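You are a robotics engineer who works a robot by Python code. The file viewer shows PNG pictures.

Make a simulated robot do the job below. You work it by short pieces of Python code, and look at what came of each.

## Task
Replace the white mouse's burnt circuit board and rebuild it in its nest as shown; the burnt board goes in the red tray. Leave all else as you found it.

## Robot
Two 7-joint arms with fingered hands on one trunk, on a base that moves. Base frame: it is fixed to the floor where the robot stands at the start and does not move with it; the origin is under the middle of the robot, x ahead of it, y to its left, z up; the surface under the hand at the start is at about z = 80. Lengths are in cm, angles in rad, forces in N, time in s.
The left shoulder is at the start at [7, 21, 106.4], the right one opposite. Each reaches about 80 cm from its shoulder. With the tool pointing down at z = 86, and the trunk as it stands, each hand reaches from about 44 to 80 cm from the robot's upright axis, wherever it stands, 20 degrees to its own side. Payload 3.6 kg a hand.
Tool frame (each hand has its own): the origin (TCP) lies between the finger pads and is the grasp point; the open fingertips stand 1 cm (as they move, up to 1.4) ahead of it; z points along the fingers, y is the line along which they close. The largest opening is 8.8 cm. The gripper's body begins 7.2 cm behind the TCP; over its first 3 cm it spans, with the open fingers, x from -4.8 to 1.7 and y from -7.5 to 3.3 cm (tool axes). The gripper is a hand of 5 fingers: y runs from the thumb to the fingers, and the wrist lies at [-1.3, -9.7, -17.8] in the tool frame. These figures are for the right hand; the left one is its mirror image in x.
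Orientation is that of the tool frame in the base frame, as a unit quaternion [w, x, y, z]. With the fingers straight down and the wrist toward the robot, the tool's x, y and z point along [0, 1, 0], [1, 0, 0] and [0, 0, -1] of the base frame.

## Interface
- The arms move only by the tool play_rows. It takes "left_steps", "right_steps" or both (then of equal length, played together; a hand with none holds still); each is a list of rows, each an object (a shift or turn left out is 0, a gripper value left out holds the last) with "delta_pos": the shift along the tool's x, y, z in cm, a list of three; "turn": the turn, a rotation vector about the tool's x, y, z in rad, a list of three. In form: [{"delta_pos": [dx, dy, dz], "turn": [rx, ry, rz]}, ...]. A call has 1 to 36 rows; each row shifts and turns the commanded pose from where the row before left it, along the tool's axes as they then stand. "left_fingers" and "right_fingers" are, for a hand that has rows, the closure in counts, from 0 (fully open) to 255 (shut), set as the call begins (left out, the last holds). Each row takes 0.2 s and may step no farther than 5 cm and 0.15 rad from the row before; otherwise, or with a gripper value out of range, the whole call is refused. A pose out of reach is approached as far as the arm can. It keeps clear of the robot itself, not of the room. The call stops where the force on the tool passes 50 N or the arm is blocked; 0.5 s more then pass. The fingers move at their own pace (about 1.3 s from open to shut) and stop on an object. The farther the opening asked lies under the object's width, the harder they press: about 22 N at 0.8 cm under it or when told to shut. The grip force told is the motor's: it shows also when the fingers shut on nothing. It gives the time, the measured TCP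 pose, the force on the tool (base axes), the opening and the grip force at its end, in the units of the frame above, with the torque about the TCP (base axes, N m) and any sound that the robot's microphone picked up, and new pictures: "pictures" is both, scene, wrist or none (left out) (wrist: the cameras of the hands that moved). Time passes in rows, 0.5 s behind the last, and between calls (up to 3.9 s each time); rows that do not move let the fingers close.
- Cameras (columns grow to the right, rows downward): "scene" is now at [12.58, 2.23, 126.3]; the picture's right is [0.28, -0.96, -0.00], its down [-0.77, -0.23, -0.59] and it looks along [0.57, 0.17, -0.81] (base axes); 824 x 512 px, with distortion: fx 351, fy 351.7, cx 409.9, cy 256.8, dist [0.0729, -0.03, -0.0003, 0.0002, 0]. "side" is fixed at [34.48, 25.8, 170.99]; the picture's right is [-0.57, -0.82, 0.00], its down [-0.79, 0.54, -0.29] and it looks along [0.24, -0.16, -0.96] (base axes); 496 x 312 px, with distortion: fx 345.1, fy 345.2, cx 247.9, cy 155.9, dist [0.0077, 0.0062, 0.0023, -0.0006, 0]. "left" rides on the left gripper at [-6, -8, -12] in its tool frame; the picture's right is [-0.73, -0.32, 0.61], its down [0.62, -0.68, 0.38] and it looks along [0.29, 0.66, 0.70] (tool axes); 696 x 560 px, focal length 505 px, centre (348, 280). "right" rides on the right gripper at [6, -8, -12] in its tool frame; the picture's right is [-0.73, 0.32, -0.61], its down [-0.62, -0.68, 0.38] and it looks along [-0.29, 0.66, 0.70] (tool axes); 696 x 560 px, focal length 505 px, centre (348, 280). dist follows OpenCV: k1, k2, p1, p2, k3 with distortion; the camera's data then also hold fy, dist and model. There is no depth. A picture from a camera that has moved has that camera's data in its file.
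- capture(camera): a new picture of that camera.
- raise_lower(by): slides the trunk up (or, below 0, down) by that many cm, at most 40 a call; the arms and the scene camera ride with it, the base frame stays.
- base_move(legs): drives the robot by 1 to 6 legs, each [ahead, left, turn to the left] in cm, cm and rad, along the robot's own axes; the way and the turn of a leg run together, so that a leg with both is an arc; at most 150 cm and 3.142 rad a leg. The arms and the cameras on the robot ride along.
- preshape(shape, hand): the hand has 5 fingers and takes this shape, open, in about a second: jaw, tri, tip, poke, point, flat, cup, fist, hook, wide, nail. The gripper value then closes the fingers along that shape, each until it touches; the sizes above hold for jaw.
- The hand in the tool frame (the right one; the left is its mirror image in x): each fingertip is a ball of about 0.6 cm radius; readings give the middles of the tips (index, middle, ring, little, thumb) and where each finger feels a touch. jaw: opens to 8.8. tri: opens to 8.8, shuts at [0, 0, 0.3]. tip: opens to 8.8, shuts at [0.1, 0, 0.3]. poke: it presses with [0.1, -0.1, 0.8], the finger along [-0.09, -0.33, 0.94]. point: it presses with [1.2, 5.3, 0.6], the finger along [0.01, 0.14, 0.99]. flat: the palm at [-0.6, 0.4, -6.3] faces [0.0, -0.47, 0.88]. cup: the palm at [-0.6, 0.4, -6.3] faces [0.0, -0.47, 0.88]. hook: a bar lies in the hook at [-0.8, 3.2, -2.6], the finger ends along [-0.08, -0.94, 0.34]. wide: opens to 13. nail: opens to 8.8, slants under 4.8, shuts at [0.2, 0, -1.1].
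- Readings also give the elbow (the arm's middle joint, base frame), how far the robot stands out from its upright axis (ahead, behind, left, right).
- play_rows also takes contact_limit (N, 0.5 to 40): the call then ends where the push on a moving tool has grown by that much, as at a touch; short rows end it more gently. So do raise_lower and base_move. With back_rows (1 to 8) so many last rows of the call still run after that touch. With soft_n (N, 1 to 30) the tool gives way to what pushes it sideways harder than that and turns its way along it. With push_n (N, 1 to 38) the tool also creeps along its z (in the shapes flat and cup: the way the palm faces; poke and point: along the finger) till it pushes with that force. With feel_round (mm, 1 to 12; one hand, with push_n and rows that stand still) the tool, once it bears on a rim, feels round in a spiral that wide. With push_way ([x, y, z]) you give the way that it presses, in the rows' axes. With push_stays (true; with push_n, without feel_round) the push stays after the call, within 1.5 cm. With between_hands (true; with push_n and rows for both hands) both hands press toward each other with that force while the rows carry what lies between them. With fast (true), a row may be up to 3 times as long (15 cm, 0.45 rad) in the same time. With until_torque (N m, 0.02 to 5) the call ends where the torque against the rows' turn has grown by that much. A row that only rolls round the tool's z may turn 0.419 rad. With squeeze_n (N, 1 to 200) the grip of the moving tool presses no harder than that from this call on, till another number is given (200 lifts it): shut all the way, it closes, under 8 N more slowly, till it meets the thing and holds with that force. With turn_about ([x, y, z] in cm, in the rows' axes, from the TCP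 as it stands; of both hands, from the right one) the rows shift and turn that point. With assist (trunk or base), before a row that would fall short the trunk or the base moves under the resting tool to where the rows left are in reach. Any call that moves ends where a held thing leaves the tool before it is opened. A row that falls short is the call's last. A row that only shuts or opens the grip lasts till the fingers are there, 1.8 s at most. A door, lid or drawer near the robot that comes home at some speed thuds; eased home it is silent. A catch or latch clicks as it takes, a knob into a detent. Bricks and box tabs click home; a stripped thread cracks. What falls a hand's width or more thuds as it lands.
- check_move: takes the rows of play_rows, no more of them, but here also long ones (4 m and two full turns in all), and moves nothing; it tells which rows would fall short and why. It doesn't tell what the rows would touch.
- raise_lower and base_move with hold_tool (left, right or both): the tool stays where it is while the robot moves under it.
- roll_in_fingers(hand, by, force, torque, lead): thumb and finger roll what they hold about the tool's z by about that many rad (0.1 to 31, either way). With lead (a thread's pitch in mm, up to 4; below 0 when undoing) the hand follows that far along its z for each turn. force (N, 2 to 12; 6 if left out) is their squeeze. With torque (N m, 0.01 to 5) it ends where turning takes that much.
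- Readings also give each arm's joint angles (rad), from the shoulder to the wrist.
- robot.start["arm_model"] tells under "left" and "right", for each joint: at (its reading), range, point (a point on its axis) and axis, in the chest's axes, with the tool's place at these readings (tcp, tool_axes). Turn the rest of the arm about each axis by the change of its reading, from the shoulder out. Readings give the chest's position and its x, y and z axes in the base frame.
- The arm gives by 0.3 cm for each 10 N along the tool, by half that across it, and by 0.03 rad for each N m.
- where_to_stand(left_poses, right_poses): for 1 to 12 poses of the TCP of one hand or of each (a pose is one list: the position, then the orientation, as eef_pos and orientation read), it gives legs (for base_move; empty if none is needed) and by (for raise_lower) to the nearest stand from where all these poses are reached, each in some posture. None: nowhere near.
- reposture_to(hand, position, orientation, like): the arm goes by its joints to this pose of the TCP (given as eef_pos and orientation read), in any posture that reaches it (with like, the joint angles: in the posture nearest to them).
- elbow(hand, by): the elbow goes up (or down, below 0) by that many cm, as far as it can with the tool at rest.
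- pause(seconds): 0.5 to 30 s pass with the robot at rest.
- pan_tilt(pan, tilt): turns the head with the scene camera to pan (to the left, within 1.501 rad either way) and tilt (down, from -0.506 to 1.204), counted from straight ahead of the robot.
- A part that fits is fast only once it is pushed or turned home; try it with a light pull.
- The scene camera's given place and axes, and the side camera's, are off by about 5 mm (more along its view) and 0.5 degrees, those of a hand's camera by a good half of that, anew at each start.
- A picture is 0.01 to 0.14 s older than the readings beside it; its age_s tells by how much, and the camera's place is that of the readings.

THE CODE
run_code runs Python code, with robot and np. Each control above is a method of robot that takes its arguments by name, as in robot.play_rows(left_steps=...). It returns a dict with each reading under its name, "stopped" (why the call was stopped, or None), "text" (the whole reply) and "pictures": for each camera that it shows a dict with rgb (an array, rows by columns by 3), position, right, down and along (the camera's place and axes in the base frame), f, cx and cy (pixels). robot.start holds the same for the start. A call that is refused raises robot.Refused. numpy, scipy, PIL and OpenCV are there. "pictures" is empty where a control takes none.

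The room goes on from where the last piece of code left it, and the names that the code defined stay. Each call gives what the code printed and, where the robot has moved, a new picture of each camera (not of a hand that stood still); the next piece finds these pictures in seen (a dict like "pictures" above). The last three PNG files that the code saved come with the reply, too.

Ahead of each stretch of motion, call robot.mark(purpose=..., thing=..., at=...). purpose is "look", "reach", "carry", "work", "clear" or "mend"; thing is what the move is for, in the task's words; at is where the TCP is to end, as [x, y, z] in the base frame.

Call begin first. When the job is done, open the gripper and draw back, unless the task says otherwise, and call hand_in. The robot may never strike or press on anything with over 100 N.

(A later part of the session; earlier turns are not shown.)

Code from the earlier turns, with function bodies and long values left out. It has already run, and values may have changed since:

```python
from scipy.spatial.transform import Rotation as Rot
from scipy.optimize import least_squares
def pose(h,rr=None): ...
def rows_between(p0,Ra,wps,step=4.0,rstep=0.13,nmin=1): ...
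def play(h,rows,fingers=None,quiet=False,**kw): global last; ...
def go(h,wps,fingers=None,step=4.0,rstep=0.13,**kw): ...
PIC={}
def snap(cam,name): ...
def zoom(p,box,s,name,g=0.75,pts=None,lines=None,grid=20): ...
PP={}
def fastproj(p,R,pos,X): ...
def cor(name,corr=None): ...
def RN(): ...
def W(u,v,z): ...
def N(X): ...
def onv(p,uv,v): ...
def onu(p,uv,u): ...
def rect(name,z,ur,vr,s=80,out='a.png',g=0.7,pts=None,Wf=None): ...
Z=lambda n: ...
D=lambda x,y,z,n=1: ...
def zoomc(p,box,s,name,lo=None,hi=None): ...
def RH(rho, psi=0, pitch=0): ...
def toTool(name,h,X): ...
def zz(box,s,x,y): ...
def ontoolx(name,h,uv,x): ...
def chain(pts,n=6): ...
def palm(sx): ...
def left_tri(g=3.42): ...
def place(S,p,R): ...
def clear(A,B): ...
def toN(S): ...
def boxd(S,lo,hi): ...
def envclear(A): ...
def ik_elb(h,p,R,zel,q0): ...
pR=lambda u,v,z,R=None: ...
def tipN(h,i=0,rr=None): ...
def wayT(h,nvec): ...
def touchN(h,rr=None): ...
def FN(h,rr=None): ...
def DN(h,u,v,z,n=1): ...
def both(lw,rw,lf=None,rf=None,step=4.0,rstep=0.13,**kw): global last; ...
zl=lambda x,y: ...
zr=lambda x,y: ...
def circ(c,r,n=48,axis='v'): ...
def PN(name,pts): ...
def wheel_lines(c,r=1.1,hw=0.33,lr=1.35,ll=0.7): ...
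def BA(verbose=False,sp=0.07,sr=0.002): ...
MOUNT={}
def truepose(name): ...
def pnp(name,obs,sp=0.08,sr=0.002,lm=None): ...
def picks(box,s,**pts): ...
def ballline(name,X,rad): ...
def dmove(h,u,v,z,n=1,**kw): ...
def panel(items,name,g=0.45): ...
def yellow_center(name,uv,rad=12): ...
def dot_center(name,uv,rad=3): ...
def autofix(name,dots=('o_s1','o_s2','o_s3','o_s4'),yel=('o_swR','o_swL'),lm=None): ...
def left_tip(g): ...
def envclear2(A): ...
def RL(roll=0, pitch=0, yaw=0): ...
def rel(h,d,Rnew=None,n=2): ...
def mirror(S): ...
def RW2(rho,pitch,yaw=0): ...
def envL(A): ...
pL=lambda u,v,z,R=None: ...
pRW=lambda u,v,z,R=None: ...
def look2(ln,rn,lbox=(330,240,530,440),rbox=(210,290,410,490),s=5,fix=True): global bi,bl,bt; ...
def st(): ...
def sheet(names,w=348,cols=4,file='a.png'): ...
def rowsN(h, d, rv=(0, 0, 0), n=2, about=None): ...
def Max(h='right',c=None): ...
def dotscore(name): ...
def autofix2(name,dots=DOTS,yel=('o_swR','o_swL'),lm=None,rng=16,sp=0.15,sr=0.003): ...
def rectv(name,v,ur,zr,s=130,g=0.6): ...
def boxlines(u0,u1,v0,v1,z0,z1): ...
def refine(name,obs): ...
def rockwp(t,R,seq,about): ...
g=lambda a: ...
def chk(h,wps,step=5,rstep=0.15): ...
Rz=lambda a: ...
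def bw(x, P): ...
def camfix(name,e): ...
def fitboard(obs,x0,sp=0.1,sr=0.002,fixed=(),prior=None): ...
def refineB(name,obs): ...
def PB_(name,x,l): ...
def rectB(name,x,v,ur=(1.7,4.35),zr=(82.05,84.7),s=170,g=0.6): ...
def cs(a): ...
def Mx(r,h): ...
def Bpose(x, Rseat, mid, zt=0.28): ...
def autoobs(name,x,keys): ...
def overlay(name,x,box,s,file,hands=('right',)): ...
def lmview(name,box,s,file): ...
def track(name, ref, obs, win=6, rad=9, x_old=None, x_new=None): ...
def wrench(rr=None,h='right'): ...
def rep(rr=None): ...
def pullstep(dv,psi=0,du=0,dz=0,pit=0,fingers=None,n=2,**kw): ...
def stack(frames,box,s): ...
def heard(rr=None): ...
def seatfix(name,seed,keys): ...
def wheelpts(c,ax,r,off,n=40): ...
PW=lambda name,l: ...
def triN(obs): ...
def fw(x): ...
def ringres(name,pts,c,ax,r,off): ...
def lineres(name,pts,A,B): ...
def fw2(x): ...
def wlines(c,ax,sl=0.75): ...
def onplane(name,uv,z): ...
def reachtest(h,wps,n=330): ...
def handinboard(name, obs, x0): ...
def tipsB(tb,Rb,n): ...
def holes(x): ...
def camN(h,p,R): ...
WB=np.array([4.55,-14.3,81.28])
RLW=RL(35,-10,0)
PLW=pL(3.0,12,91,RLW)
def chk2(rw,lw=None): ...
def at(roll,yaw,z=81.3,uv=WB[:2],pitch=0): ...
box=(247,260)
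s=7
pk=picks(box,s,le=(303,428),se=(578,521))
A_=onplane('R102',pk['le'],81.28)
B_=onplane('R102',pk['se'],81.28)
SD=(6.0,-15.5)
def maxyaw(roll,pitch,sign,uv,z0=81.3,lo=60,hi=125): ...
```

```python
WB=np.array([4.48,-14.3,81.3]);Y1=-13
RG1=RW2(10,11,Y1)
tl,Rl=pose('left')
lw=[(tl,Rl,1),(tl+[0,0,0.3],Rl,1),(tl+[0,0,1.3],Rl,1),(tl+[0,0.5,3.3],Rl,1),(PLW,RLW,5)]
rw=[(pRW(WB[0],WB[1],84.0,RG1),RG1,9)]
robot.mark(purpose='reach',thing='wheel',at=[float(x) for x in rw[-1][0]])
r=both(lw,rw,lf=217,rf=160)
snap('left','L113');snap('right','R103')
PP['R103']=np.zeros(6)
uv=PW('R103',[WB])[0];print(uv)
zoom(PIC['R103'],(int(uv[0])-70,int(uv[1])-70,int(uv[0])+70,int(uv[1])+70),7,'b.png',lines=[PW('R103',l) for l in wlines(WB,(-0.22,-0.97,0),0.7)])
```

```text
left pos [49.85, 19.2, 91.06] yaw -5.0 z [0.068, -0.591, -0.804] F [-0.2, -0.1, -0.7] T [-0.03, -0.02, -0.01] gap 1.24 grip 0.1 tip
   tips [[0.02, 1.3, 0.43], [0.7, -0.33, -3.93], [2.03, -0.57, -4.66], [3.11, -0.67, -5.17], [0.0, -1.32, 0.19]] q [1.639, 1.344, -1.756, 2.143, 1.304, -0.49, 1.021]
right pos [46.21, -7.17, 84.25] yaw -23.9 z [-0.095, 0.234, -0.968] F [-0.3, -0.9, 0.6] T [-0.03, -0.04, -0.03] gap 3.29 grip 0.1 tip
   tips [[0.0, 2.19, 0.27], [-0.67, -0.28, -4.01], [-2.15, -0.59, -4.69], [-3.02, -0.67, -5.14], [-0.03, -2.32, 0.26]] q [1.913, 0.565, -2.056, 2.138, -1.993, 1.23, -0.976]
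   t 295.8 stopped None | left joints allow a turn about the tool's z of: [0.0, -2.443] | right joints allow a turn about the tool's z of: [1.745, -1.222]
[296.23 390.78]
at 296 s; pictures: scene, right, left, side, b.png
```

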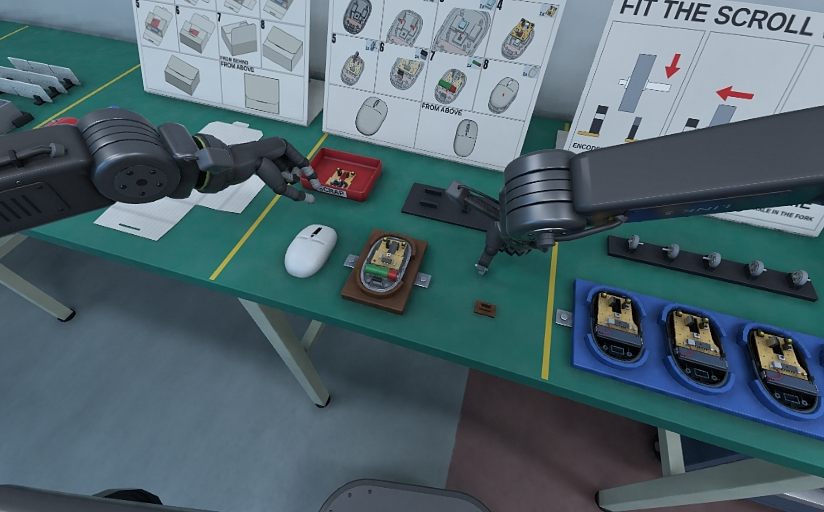

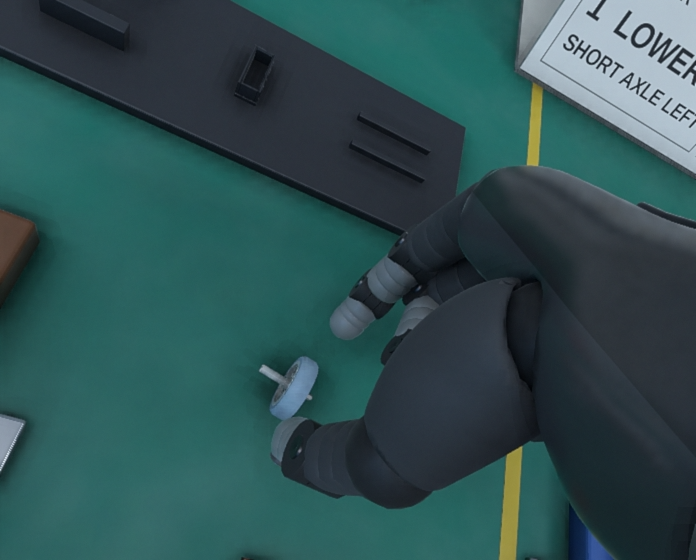

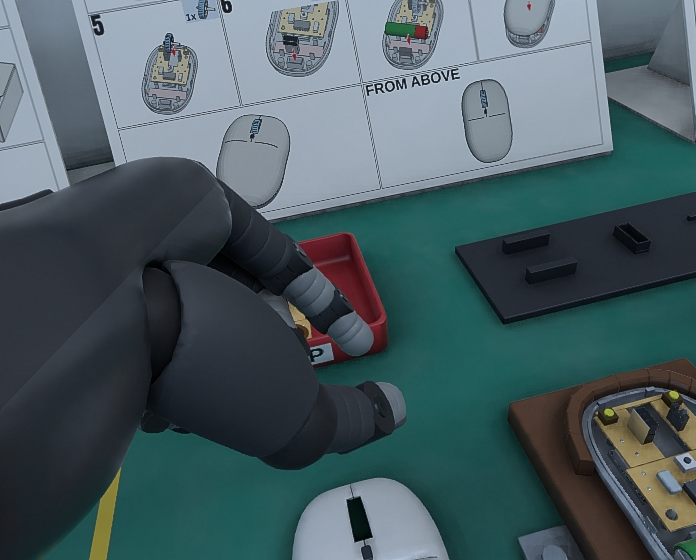

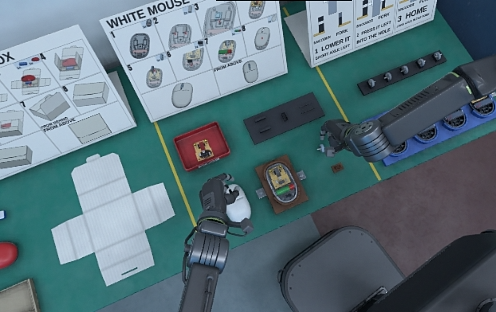

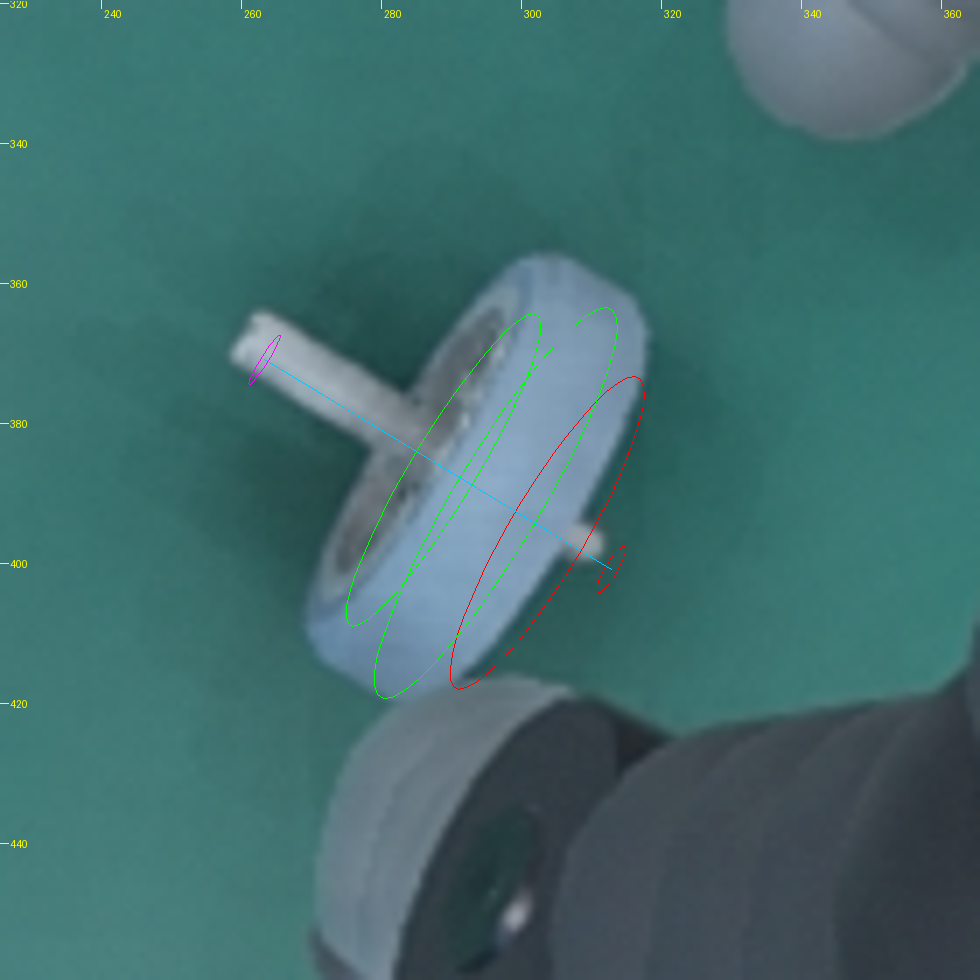

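```python
from scipy.spatial import ConvexHull
from scipy.ndimage import map_coordinates,gaussian_filter
WS=dict(R=1.15,a=0.25,R2=1.02,w=0.36,L=1.36,rl=0.15,S=0.70,rs=0.11)
def axv(yaw,tilt):  # direction of the SHORT axle; yaw 0 = +v
    y,t=np.radians([yaw,tilt]);return np.array([-np.sin(y)*np.cos(t),np.cos(y)*np.cos(t),np.sin(t)])
def PWf(name,P):
    Rc,pos=camfix(name,PP.get(name,np.zeros(6)));X=np.asarray(P,float)@RN().T+W(0,0,0)
    q=(X-pos)@Rc.T;p=PIC[name];return np.c_[p['cx']+p['f']*q[:,0]/q[:,2],p['cy']+p['f']*q[:,1]/q[:,2]]
def circ(c,ax,r,off,n=96):
    a=np.cross(ax,[0,0,1.]);a/=np.linalg.norm(a);b=np.cross(a,ax);w=np.linspace(0,2*np.pi,n,endpoint=False)[:,None]
    return np.array(c)+off*ax+r*(np.cos(w)*a+np.sin(w)*b)
def wparts(name,x,S=None):
    S=S or WS;c=x[:3];ax=axv(x[3],x[4])
    P={'t':np.vstack([circ(c,ax,S['R'],S['a']),circ(c,ax,S['R'],-S['a']),circ(c,ax,S['R2'],S['w']),circ(c,ax,S['R2'],-S['w'])]),
       'l':np.vstack([circ(c,ax,S['rl'],0,32),circ(c,ax,S['rl'],-S['L'],32)]),'s':np.vstack([circ(c,ax,S['rs'],0,32),circ(c,ax,S['rs'],S['S'],32)])}
    return {k:ConvexHull(PWf(name,v)) for k,v in P.items()}
def sdist(h,pts): return (np.asarray(pts)@h.equations[:,:2].T+h.equations[:,2]).max(1)
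def wedges(name,x,rad=3.0,thr=9):
    im=PIC[name]['rgb'].astype(float);H=wparts(name,x);out={}
    for k,h in H.items():
        V=h.points[h.vertices];V=np.vstack([V,V[:1]]);d=np.r_[0,np.cumsum(np.linalg.norm(np.diff(V,axis=0),axis=1))];ss=np.arange(0,d[-1],2.0 if k=='t' else 1.2)
        Q=np.c_[np.interp(ss,d,V[:,0]),np.interp(ss,d,V[:,1])];pts=[]
        for q in Q:
            if any(sdist(H[j],[q])[0]<2 for j in H if j!=k): continue
            n=h.equations[np.argmax(h.equations[:,:2]@q+h.equations[:,2]),:2];tt=np.arange(-rad-2,rad+2.01,0.25);L=q+tt[:,None]*n
            C=np.stack([map_coordinates(im[...,i],[L[:,1],L[:,0]],order=1) for i in range(3)],1)
            g=-np.gradient(gaussian_filter(C[:,2] if k=='t' else C[:,0],2),0.25);g[:8]=0;g[-8:]=0;i=np.argmax(g)
            if g[i]<thr or i<=8 or i>=len(g)-9: continue
            cin,cout=C[i-8],C[i+8]
            if k=='t' and not(cin[2]>1.2*cin[0] and cin[2]>1.08*cin[1]): continue
            off=0.5*(g[i-1]-g[i+1])/(g[i-1]-2*g[i]+g[i+1]);pts.append(q+(tt[i]+0.25*off)*n)
        out[k]=np.array(pts).reshape(-1,2)
    return out
def wfit(names,x0,prior=None,shape=False,its=(5,3,2),E=None):
    x=np.array(x0,float);keys=list(WS)
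    for rad in its:
        Ed=E or {n:wedges(n,x,rad) for n in names}
        def f(p):
            S=dict(zip(keys,p[5:])) if shape else WS;r=[]
            for n in names:
                H=wparts(n,p[:5],S)
                for k in H:
                    if len(Ed[n][k]): r+=list(sdist(H[k],Ed[n][k])/0.4)
            if prior: r+=list(prior(p))
            if shape: r+=list((p[5:]-np.array([WS[k] for k in keys]))/0.1)
            return np.array(r)
        s=least_squares(f,np.r_[x,[WS[k] for k in keys]] if shape else x,loss='cauchy',x_scale=[.1,.1,.1,3,3]+([.1]*len(keys) if shape else []),diff_step=None);x=s.x[:5]
        if shape: WS.update(dict(zip(keys,s.x[5:].round(3))))
    sd=np.sqrt(np.diag(np.linalg.pinv(s.jac.T@s.jac)))[:5]
    print('wheel',x.round(2),'sd',sd.round(2),'rms px',(np.median(np.abs(s.fun))*0.4*1.48).round(2),{n:{k:len(v) for k,v in Ed[n].items()} for n in names});globals()['WE']=Ed
    return x
def wshow(name,x,file='b.png',half=60,s=8,extra=(),pts=True):
    H=wparts(name,x);uv=PWf(name,[x[:3]])[0];L=[h.points[np.r_[h.vertices,h.vertices[0]]] for h in H.values()]+list(extra)
    P=np.vstack([v for v in WE[name].values()]) if pts and name in WE else None
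    zoom(PIC[name],(int(uv[0])-half,int(uv[1])-half,int(uv[0])+half,int(uv[1])+half),s,file,lines=L,pts=P)
print(PWf('R103',[WB]),PW('R103',[WB]))
x0=np.r_[onplane('R103',(293.5,387.5),81.3),167,0]
xw=wfit(['R103'],x0,prior=lambda p:[(p[2]-81.3)/0.005,p[4]/0.1],shape=True);print(WS)
wshow('R103',xw)
```

```text
[[296.23 390.78]] [[296.23 390.78]]
wheel [  4.57 -14.17  81.3  167.09  -0.01] sd [0.   0.   0.   0.18 0.1 ] rms px 0.15 {'R103': {'t': 70, 'l': 44, 's': 8}}
{'R': np.float64(1.146), 'a': np.float64(0.194), 'R2': np.float64(1.041), 'w': np.float64(0.333), 'L': np.float64(1.346), 'rl': np.float64(0.14), 'S': np.float64(0.733), 'rs': np.float64(0.073)}
at 296 s; pictures: b.png
```

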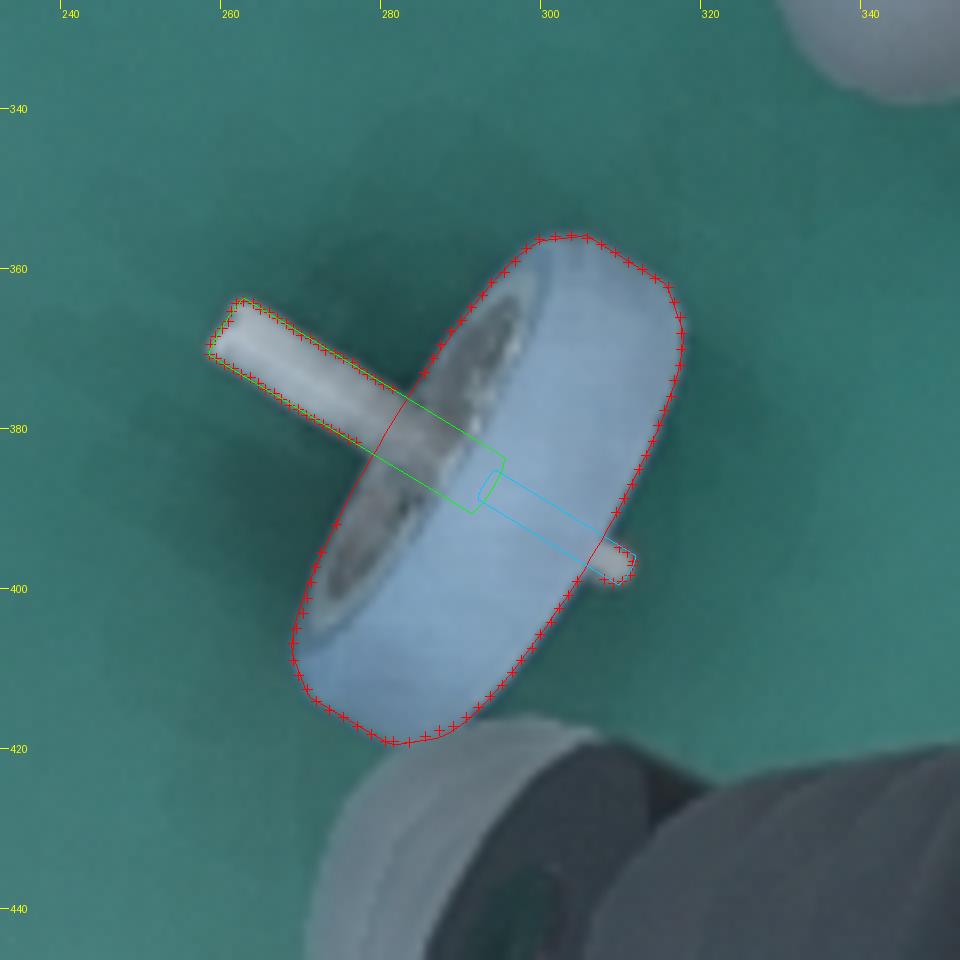

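```python
def inhand(name,x):
    t,R=truepose(name);c=R.T@(W(*x[:3])-t);a=R.T@RN()@axv(x[3],x[4]);return c,a
def balls(name,h='right',dz=0,r=0.6):
    t,R=truepose(name);return [ballline(name,t+R@(PIC[name][h+'_tips'][i]+np.array([0,0,dz])),r) for i in(0,4)]
print(inhand('R103',xw),N(truepose('R103')[0]),N(PIC['R103']['right_pose'][0]),PIC['R103']['right_tips'][[0,4]])
zoom(PIC['R103'],(250,270,430,490),4.5,'b.png',lines=balls('R103')+balls('R103',dz=-0.15))
```

```text
(array([-0.28,  0.53,  3.06]), array([-0.98,  0.  , -0.18])) [  4.56 -14.44  84.4 ] [  4.47 -14.33  84.25] [[ 0.    2.19  0.27]
 [-0.03 -2.32  0.26]]
at 296 s; pictures: b.png
```

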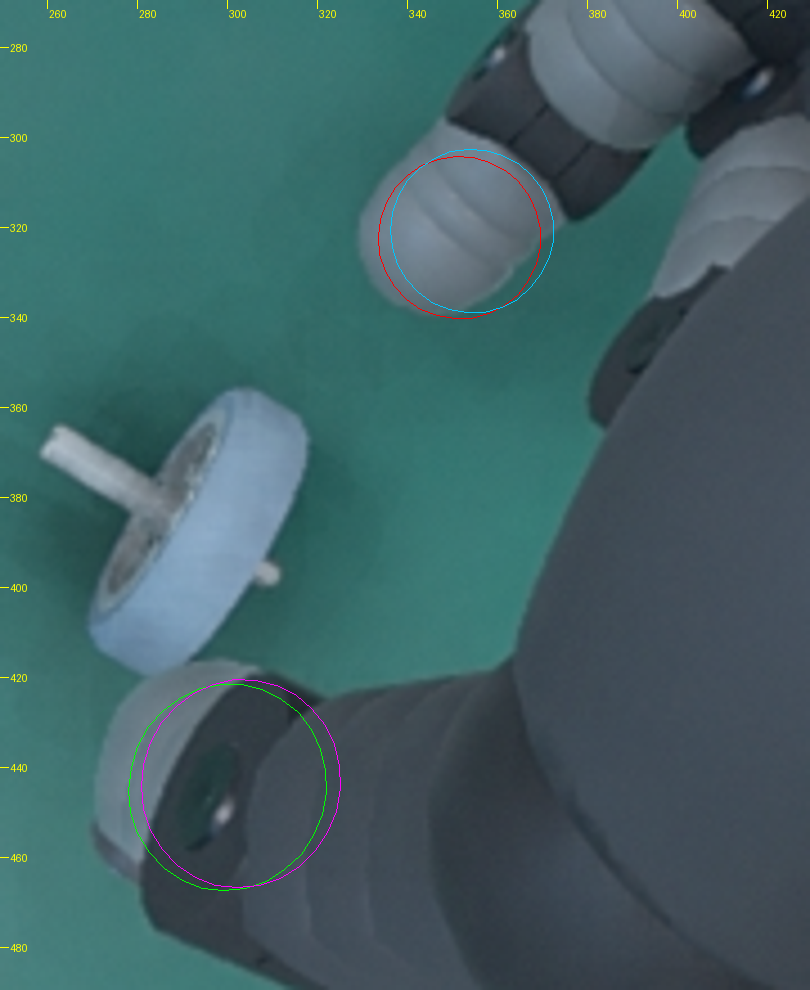

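```python
MIDR=np.array([0.15,-0.15,0.24])
def toWheel(name,x,mid=None):
    t,R=truepose(name);c,a=inhand(name,x);return RN().T@R@(c-(MIDR if mid is None else mid))
d=toWheel('R103',xw);print(d)
robot.mark(purpose='reach',thing='wheel',at=[float(x) for x in pose('right')[0]+RN()@d])
rows=DN('right',d[0],d[1],-1.2,2)+DN('right',0,0,d[2]+1.2+0.45,2)+DN('right',0,0,-0.6,4)
r=play('right',rows,contact_limit=1.5,quiet=True);rep()
snap('right','R104');PP['R104']=np.zeros(6)
xw2=wfit(['R104'],xw,prior=lambda p:[(p[2]-81.3)/0.3,p[4]/1],its=(8,4,2,2))
print(inhand('R104',xw2),toWheel('R104',xw2))
wshow('R104',xw2,half=90,s=5.5,extra=balls('R104'))
```

```text
[ 0.15  0.04 -2.93]
F [ 0.3  0.7 -0.7] Mmid [ 0.1 -0.8  2.1] gap 3.33 grip 0.1 I [  6.66 -14.87  80.77] T [  2.34 -13.91  81.61] | touch [] | L [ 0.8 -0.8 -0.1] [] stopped in row 8 (right hand): the force on the tool changed by as much as was asked; the commanded pose now lies on the row's line, as far along as the tool got
wheel [  4.54 -14.14  81.32 167.02   0.27] sd [0.01 0.01 0.03 0.13 0.18] rms px 0.13 {'R104': {'t': 80, 'l': 51, 's': 8}}
(array([ 0.23, -0.28,  0.26]), array([-0.98,  0.  , -0.18])) [-0.11  0.11  0.02]
at 298 s; pictures: scene, right, side, b.png
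```

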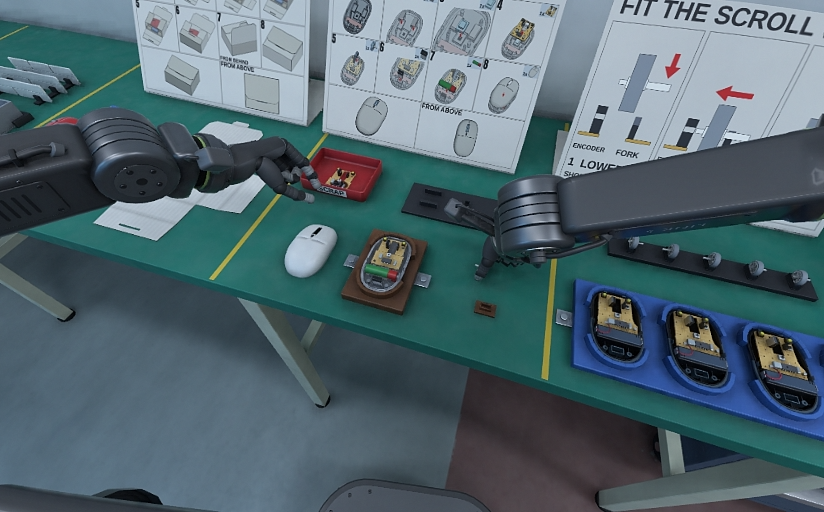

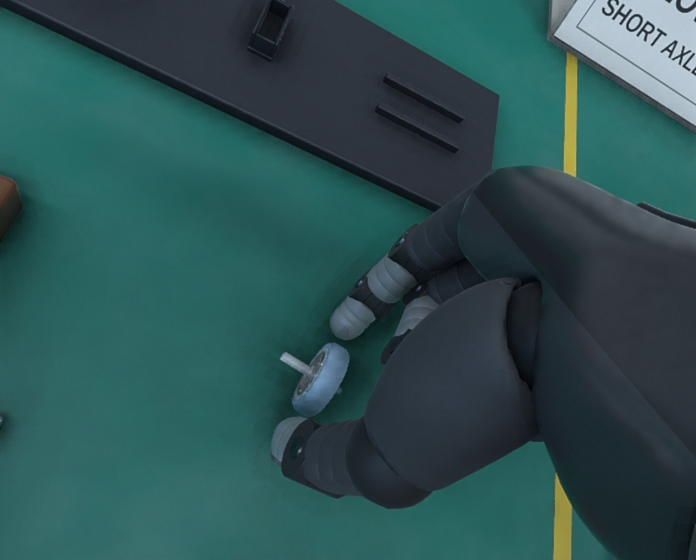

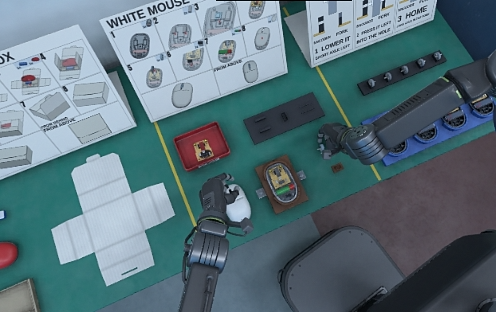

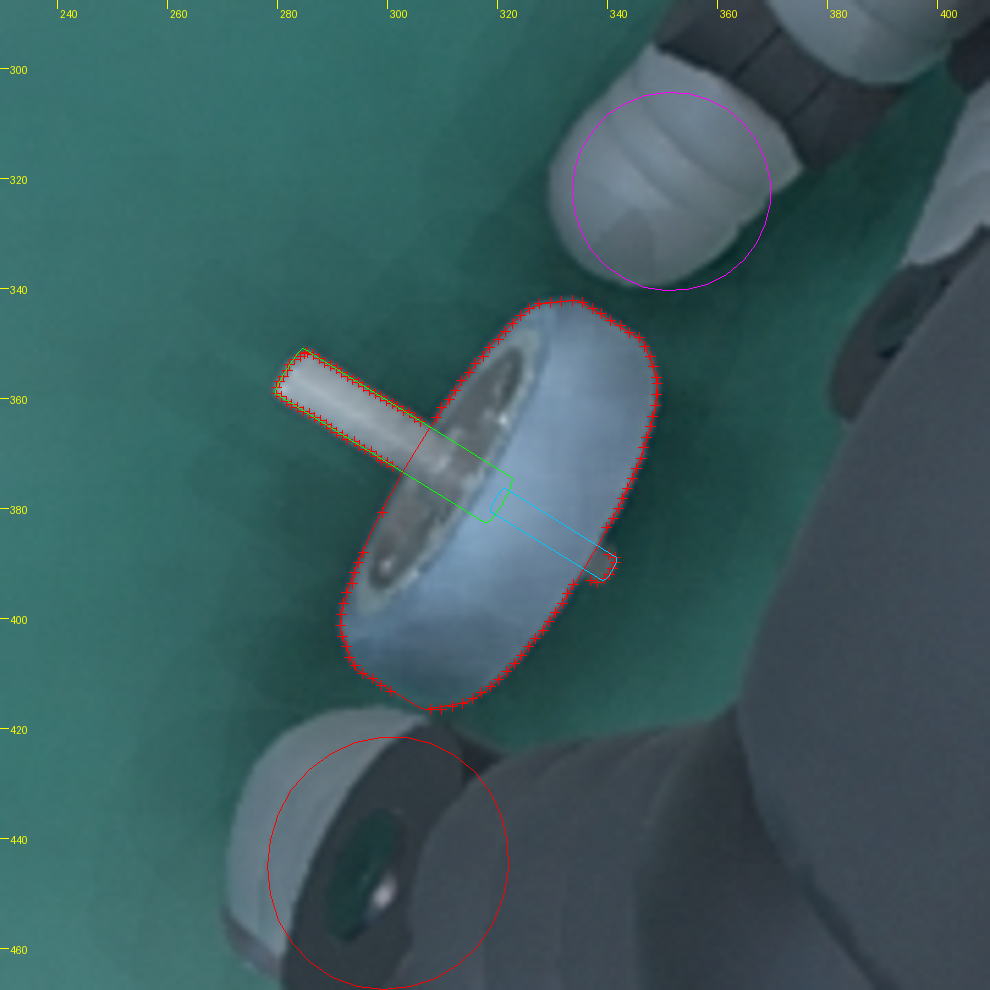

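```python
robot.mark(purpose='reach',thing='wheel',at=[float(x) for x in pose('right')[0]])
r=play('right',DN('right',-0.05,0.05,0.03,1)+Z(3),255,squeeze_n=5,quiet=True);rep()
snap('right','R105');PP['R105']=np.zeros(6)
xw3=wfit(['R105'],xw2,prior=lambda p:[(p[2]-81.3)/0.3,p[4]/10],its=(8,4,2,2))
print(inhand('R105',xw3),PIC['R105']['right_tips'][[0,4]])
wshow('R105',xw3,half=90,s=5.5,extra=balls('R105'))
```

```text
F [-0.2 -0.1  0.1] Mmid [ 1.3  2.3 -0.8] gap 1.86 grip 4.7 I [  5.87 -14.64  80.97] T [  2.96 -14.02  81.58] | touch [(0, [-0.31, 0.14, 0.03]), (4, [0.27, -0.09, -0.2])] | L [0.1 0.2 0. ] [] None
wheel [  4.55 -14.16  81.24 167.49   0.18] sd [0.01 0.01 0.05 0.19 0.21] rms px 0.13 {'R105': {'t': 52, 'l': 50, 's': 7}}
(array([ 0.21, -0.25,  0.35]), array([-0.98,  0.01, -0.18])) [[ 0.05  1.35  0.26]
 [ 0.01 -1.69  0.2 ]]
at 300 s; pictures: scene, right, side, b.png
```

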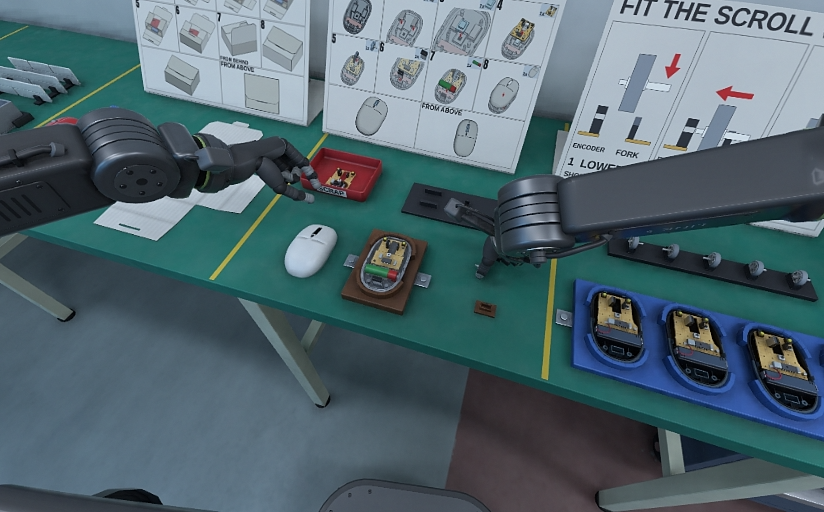

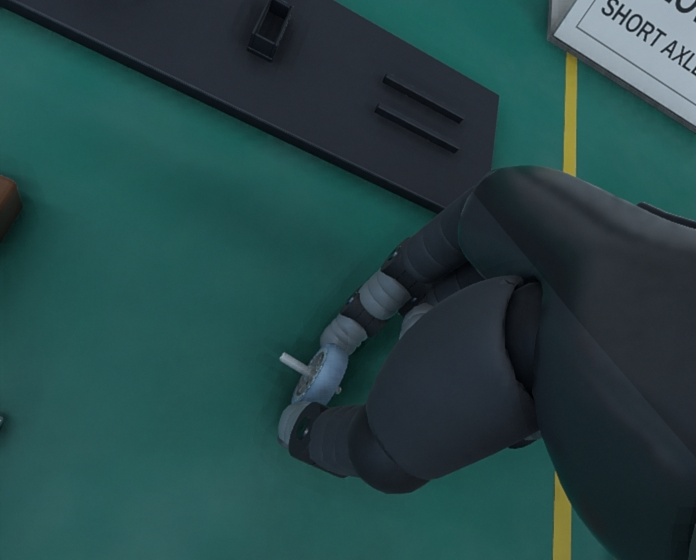

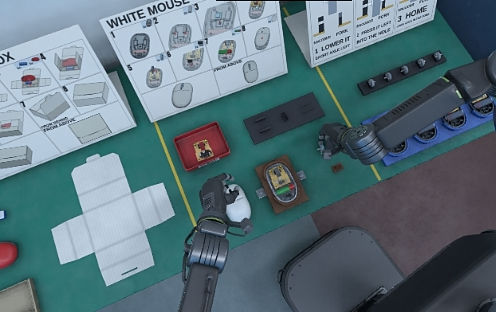

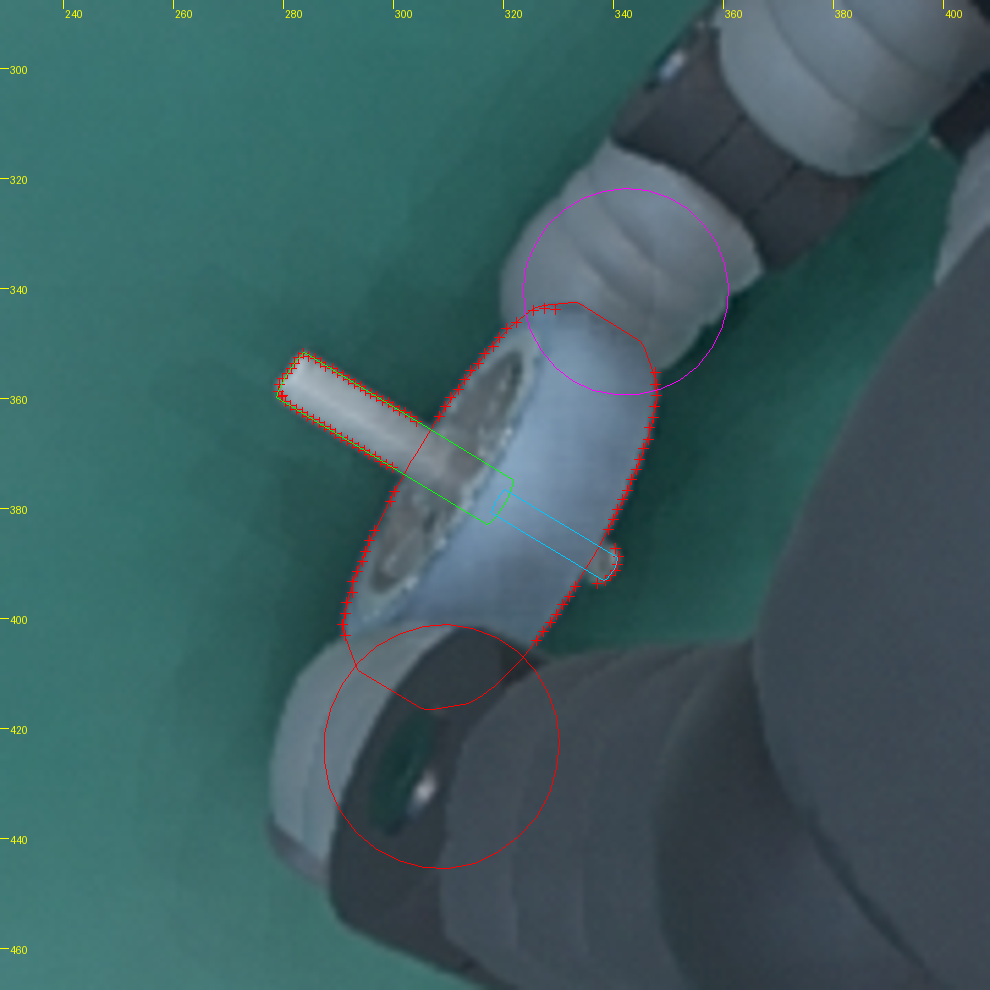

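```python
t0,R0=pose('right');cw=t0+R0@np.array([0.03,-0.15,0.25])
def turned(deg,d):
    Q=Rot.from_euler('z',deg,degrees=True).as_matrix();return (cw+RN()@np.array(d,float)+Q@(t0-cw),Q@R0)
wps=[turned(0,(0,0,0.5))+(1,),turned(8,(0.15,-0.1,1.0))+(2,),turned(65,(1.3,-1.1,1.0))+(9,),turned(73,(1.45,-1.2,0.6))+(2,)]
print(chk('right',wps+[turned(73,(1.45,-1.2,-0.2)),turned(73,(1.45,-1.2,3))]))
```

```text
(16, 'every row is in reach\nright fingertips at the last pose, as now bent (base frame): [[48.3, -7.4, 83.9], [49.1, -9.1, 88.9], [50.0, -10.2, 89.2], [50.8, -10.9, 89.5], [46.4, -9.7, 84.6]]')
at 300 s; pictures: scene, side
```

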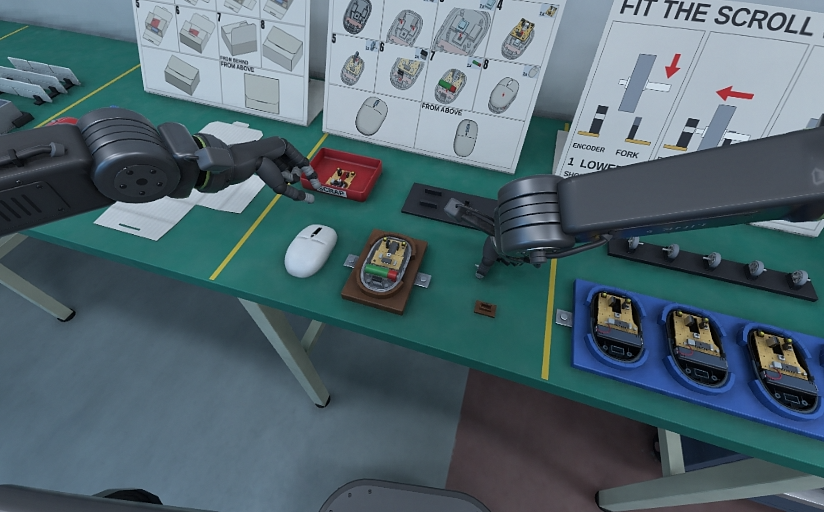

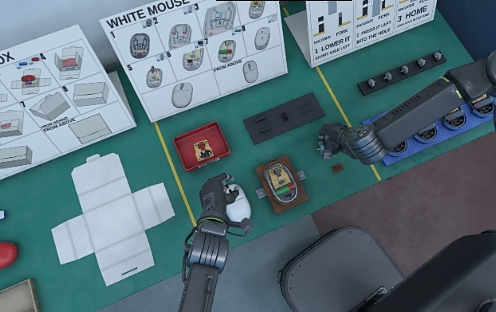

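```python
robot.mark(purpose='carry',thing='wheel',at=[float(x) for x in turned(73,(1.45,-1.2,0))[0]])
r=go('right',wps,quiet=True);rep()
snap('right','R106');PP['R106']=np.zeros(6)
def fromhand(name,c,a):
    t,R=truepose(name);C=N(t+R@c);A=RN().T@R@a;return np.r_[C,np.degrees(np.arctan2(-A[0],A[1])),np.degrees(np.arcsin(A[2]))]
c5,a5=inhand('R105',xw3)
x0=fromhand('R106',c5,a5);print(x0)
xw4=wfit(['R106'],x0,prior=lambda p:[(p[2]-x0[2])/0.3],its=(8,4,2,2))
print(inhand('R106',xw4),PIC['R106']['right_tips'][[0,4]],r['right_joint angles'])
wshow('R106',xw4,half=90,s=5.5,extra=balls('R106'))
```

```text
F [-0.8 -0.2 -0.7] Mmid [-1.2  5.9 -0.9] gap 1.87 grip 5.3 I [  6.59 -14.22  81.51] T [  5.15 -16.83  82.14] | touch [(0, [-0.3, -0.28, 0.07]), (4, [0.16, 0.3, -0.09])] | L [0.1 0.  0.4] [] None
[   5.68  -15.49   81.81 -119.35   -0.22]
wheel [   5.69  -15.49   81.78 -119.55   -0.34] sd [0.02 0.01 0.05 0.18 0.22] rms px 0.18 {'R106': {'t': 62, 'l': 50, 's': 7}}
(array([ 0.2 , -0.24,  0.38]), array([-0.98,  0.01, -0.18])) [[ 0.05  1.35  0.26]
 [ 0.01 -1.69  0.2 ]] [1.827, 0.707, -2.079, 1.869, -1.421, 0.705, -2.862]
at 303 s; pictures: scene, right, side, b.png
```

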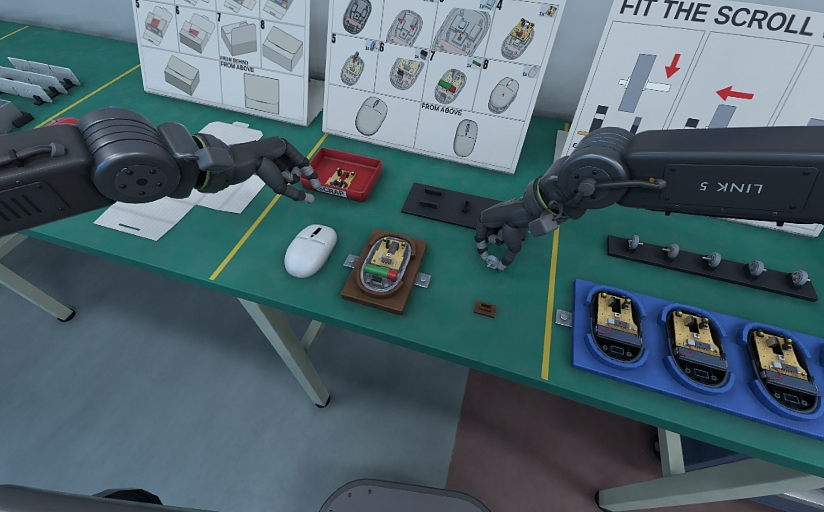

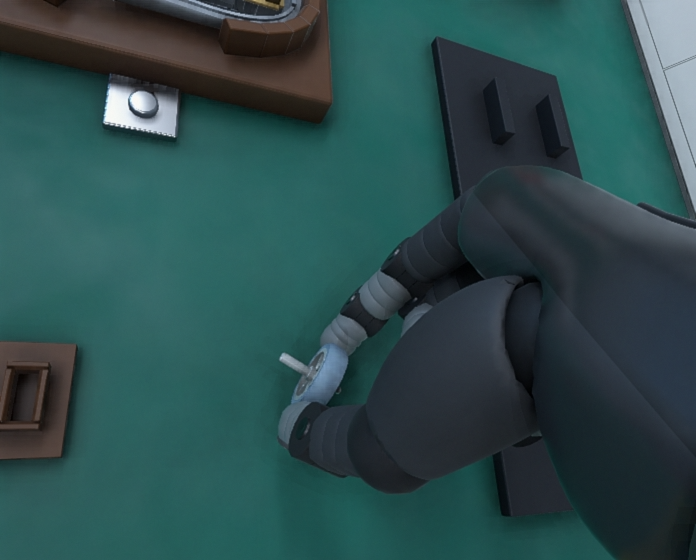

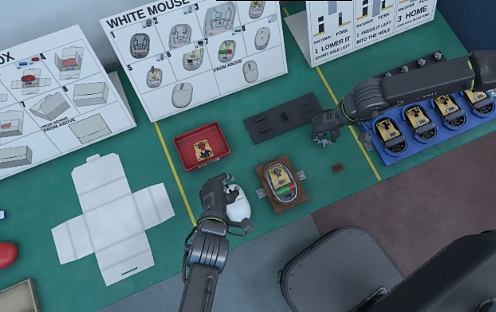

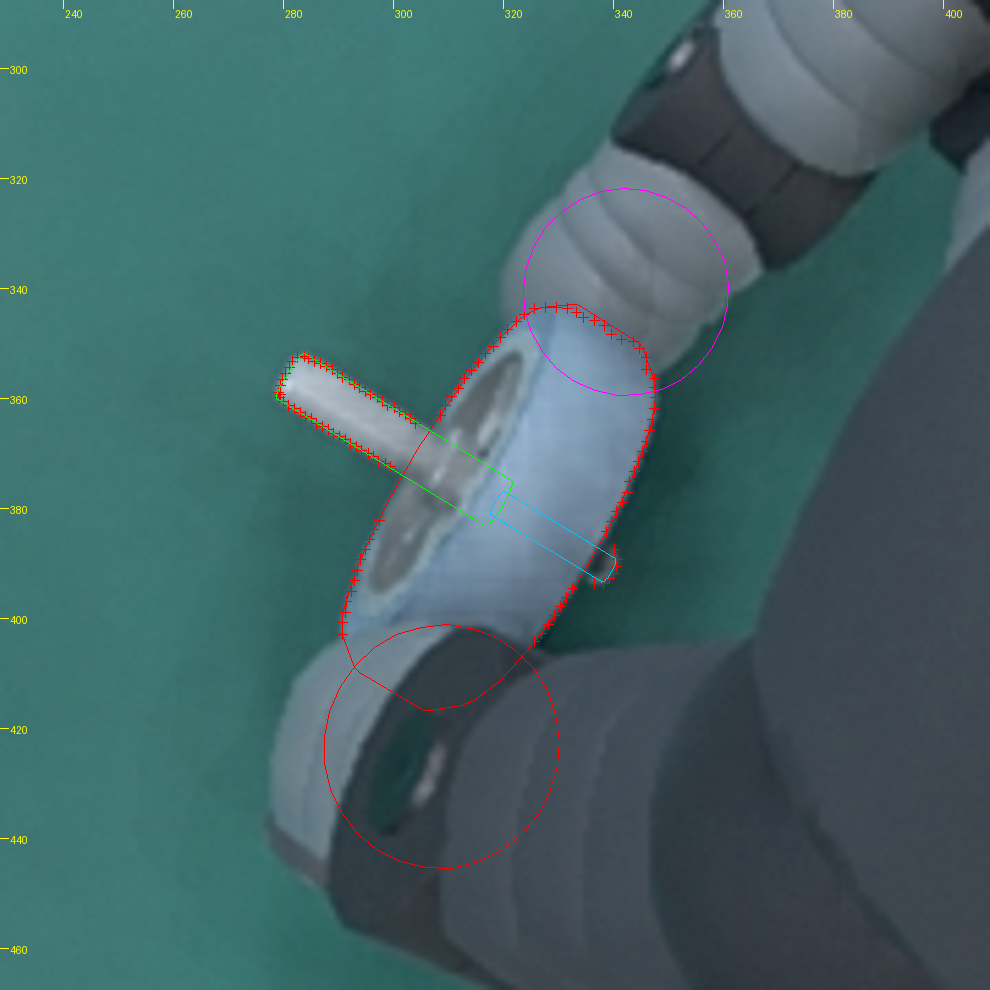

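```python
r=play('right',DN('right',0,0,-0.3,1)+DN('right',0,0,-0.55,4),contact_limit=1.2,quiet=True);rep()
assert r['stopped']
robot.mark(purpose='clear',thing='wheel',at=[float(x) for x in pose('right')[0]+[0,0,2.8]])
r=play('right',Z(1)+DN('right',0,0,0.2,1)+DN('right',0,0,0.6,1)+DN('right',0,0,2.0,2),160,quiet=True);rep()
snap('right','R107');PP['R107']=np.zeros(6)
x0=xw4.copy();x0[2]=81.3
xw5=wfit(['R107'],x0,prior=lambda p:[(p[2]-81.3)/0.1],its=(12,8,4,2,2))
wshow('R107',xw5,half=90,s=5.5)
```

```text
F [ 0.1 -0.5  0.3] Mmid [-0.4  2.9 -0.2] gap 1.89 grip 4.9 I [  6.55 -14.14  80.98] T [  4.99 -16.73  81.68] | touch [(0, [-0.11, -0.26, -0.03]), (4, [0.3, 0.35, -0.2])] | L [-0.3  1.3  0. ] [] stopped in row 5 (right hand): the force on the tool changed by as much as was asked; the commanded pose now lies on the row's line, as far along as the tool got
F [-0.5  0.7 -0.4] Mmid [-1.  -1.3  2.1] gap 3.49 grip 0.0 I [  7.09 -13.29  83.55] T [  4.87 -17.37  84.49] | touch [] | L [0.3 0.4 0.8] [] None
wheel [   5.83  -15.37   81.3  -119.06    0.16] sd [0.01 0.01 0.04 0.18 0.21] rms px 0.16 {'R107': {'t': 66, 'l': 44, 's': 8}}
at 307 s; pictures: scene, right, side, b.png
```

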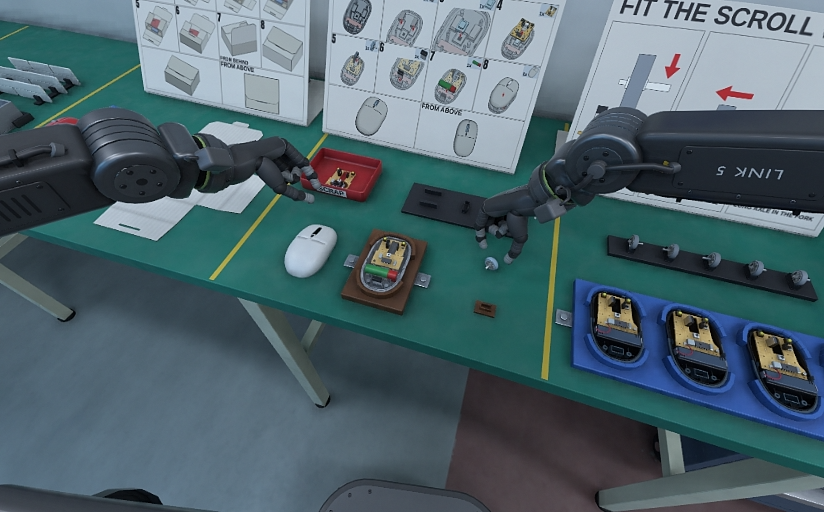

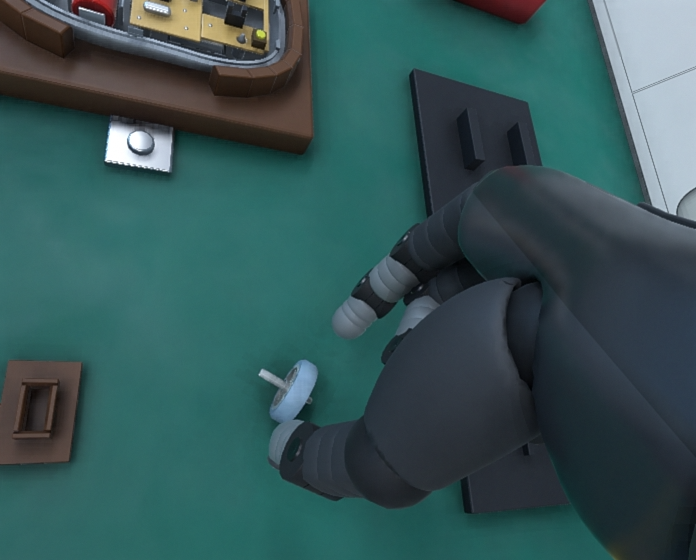

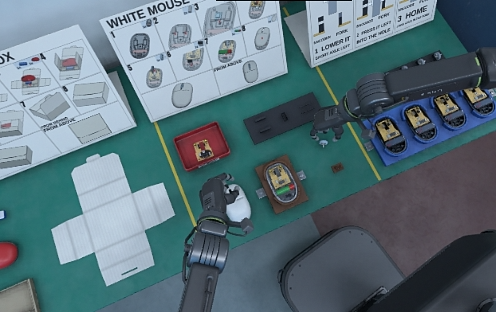

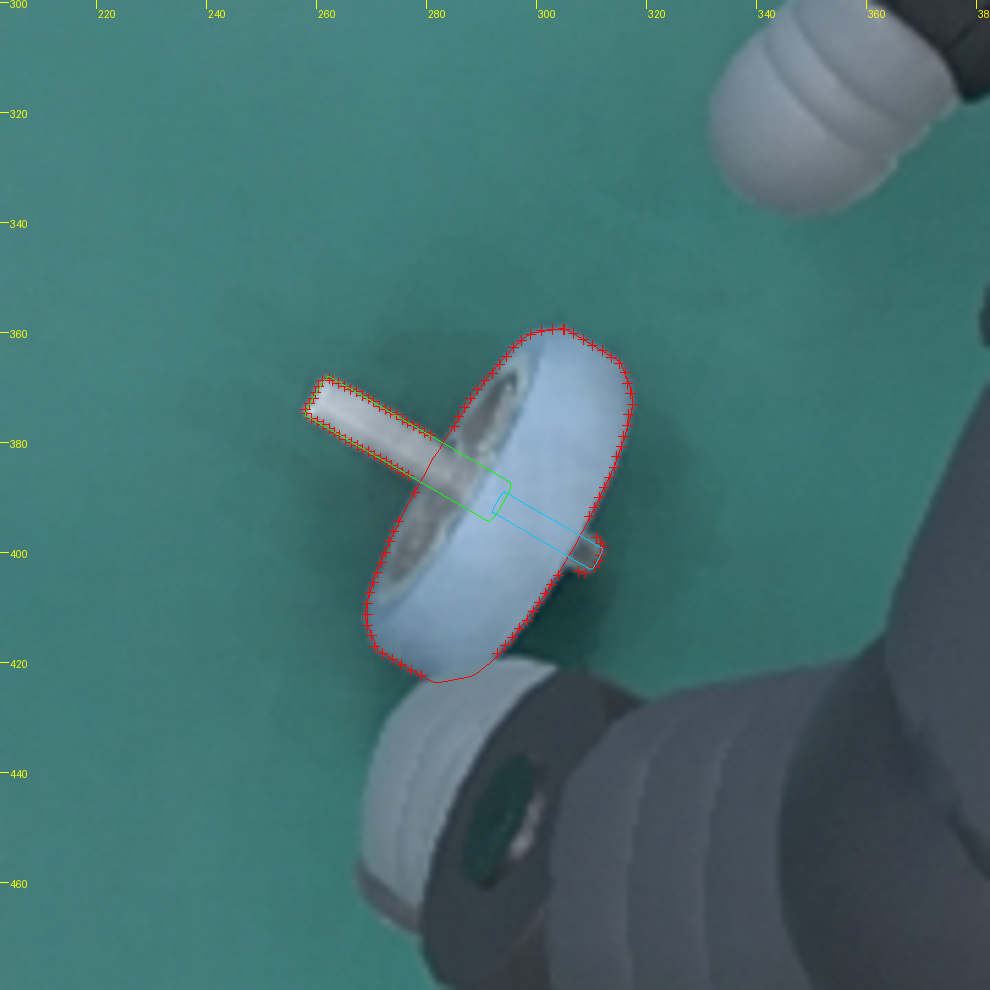

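```python
SD=xw5[:2];Y2=xw5[3]
wps=[at(17,15,84.8,SD,11),at(24,-30,85,SD,12),at(31,-75,84.8,SD,12),at(38,Y2,84.0,SD,12)]
print(chk('right',wps+[at(38,Y2,81.1,SD,12)])[1][:300])
rows=rows_between(*pose('right'),wps,4,0.14);print(len(rows))
R=wps[-1][1];print('wrist',N(wps[-1][0]+R@np.array([-1.3,-9.7,-17.8])),'cam',N(wps[-1][0]+R@MOUNT['right'][0]))
tl,Rl=pose('left');print('left cam',N(tl+Rl@MOUNT['left'][0]))
```

```text
every row is in reach
right fingertips at the last pose, as now bent (base frame): [[45.9, -10.3, 80.6], [44.7, -6.7, 84.0], [43.7, -5.5, 83.7], [43.0, -4.6, 83.5], [48.8, -6.7, 81.6]]
24
wrist [-1.53 -3.62 99.15] cam [ 5.82 -9.59 98.72]
left cam [ -6.97  13.31 102.99]
at 307 s; pictures: scene, side
```

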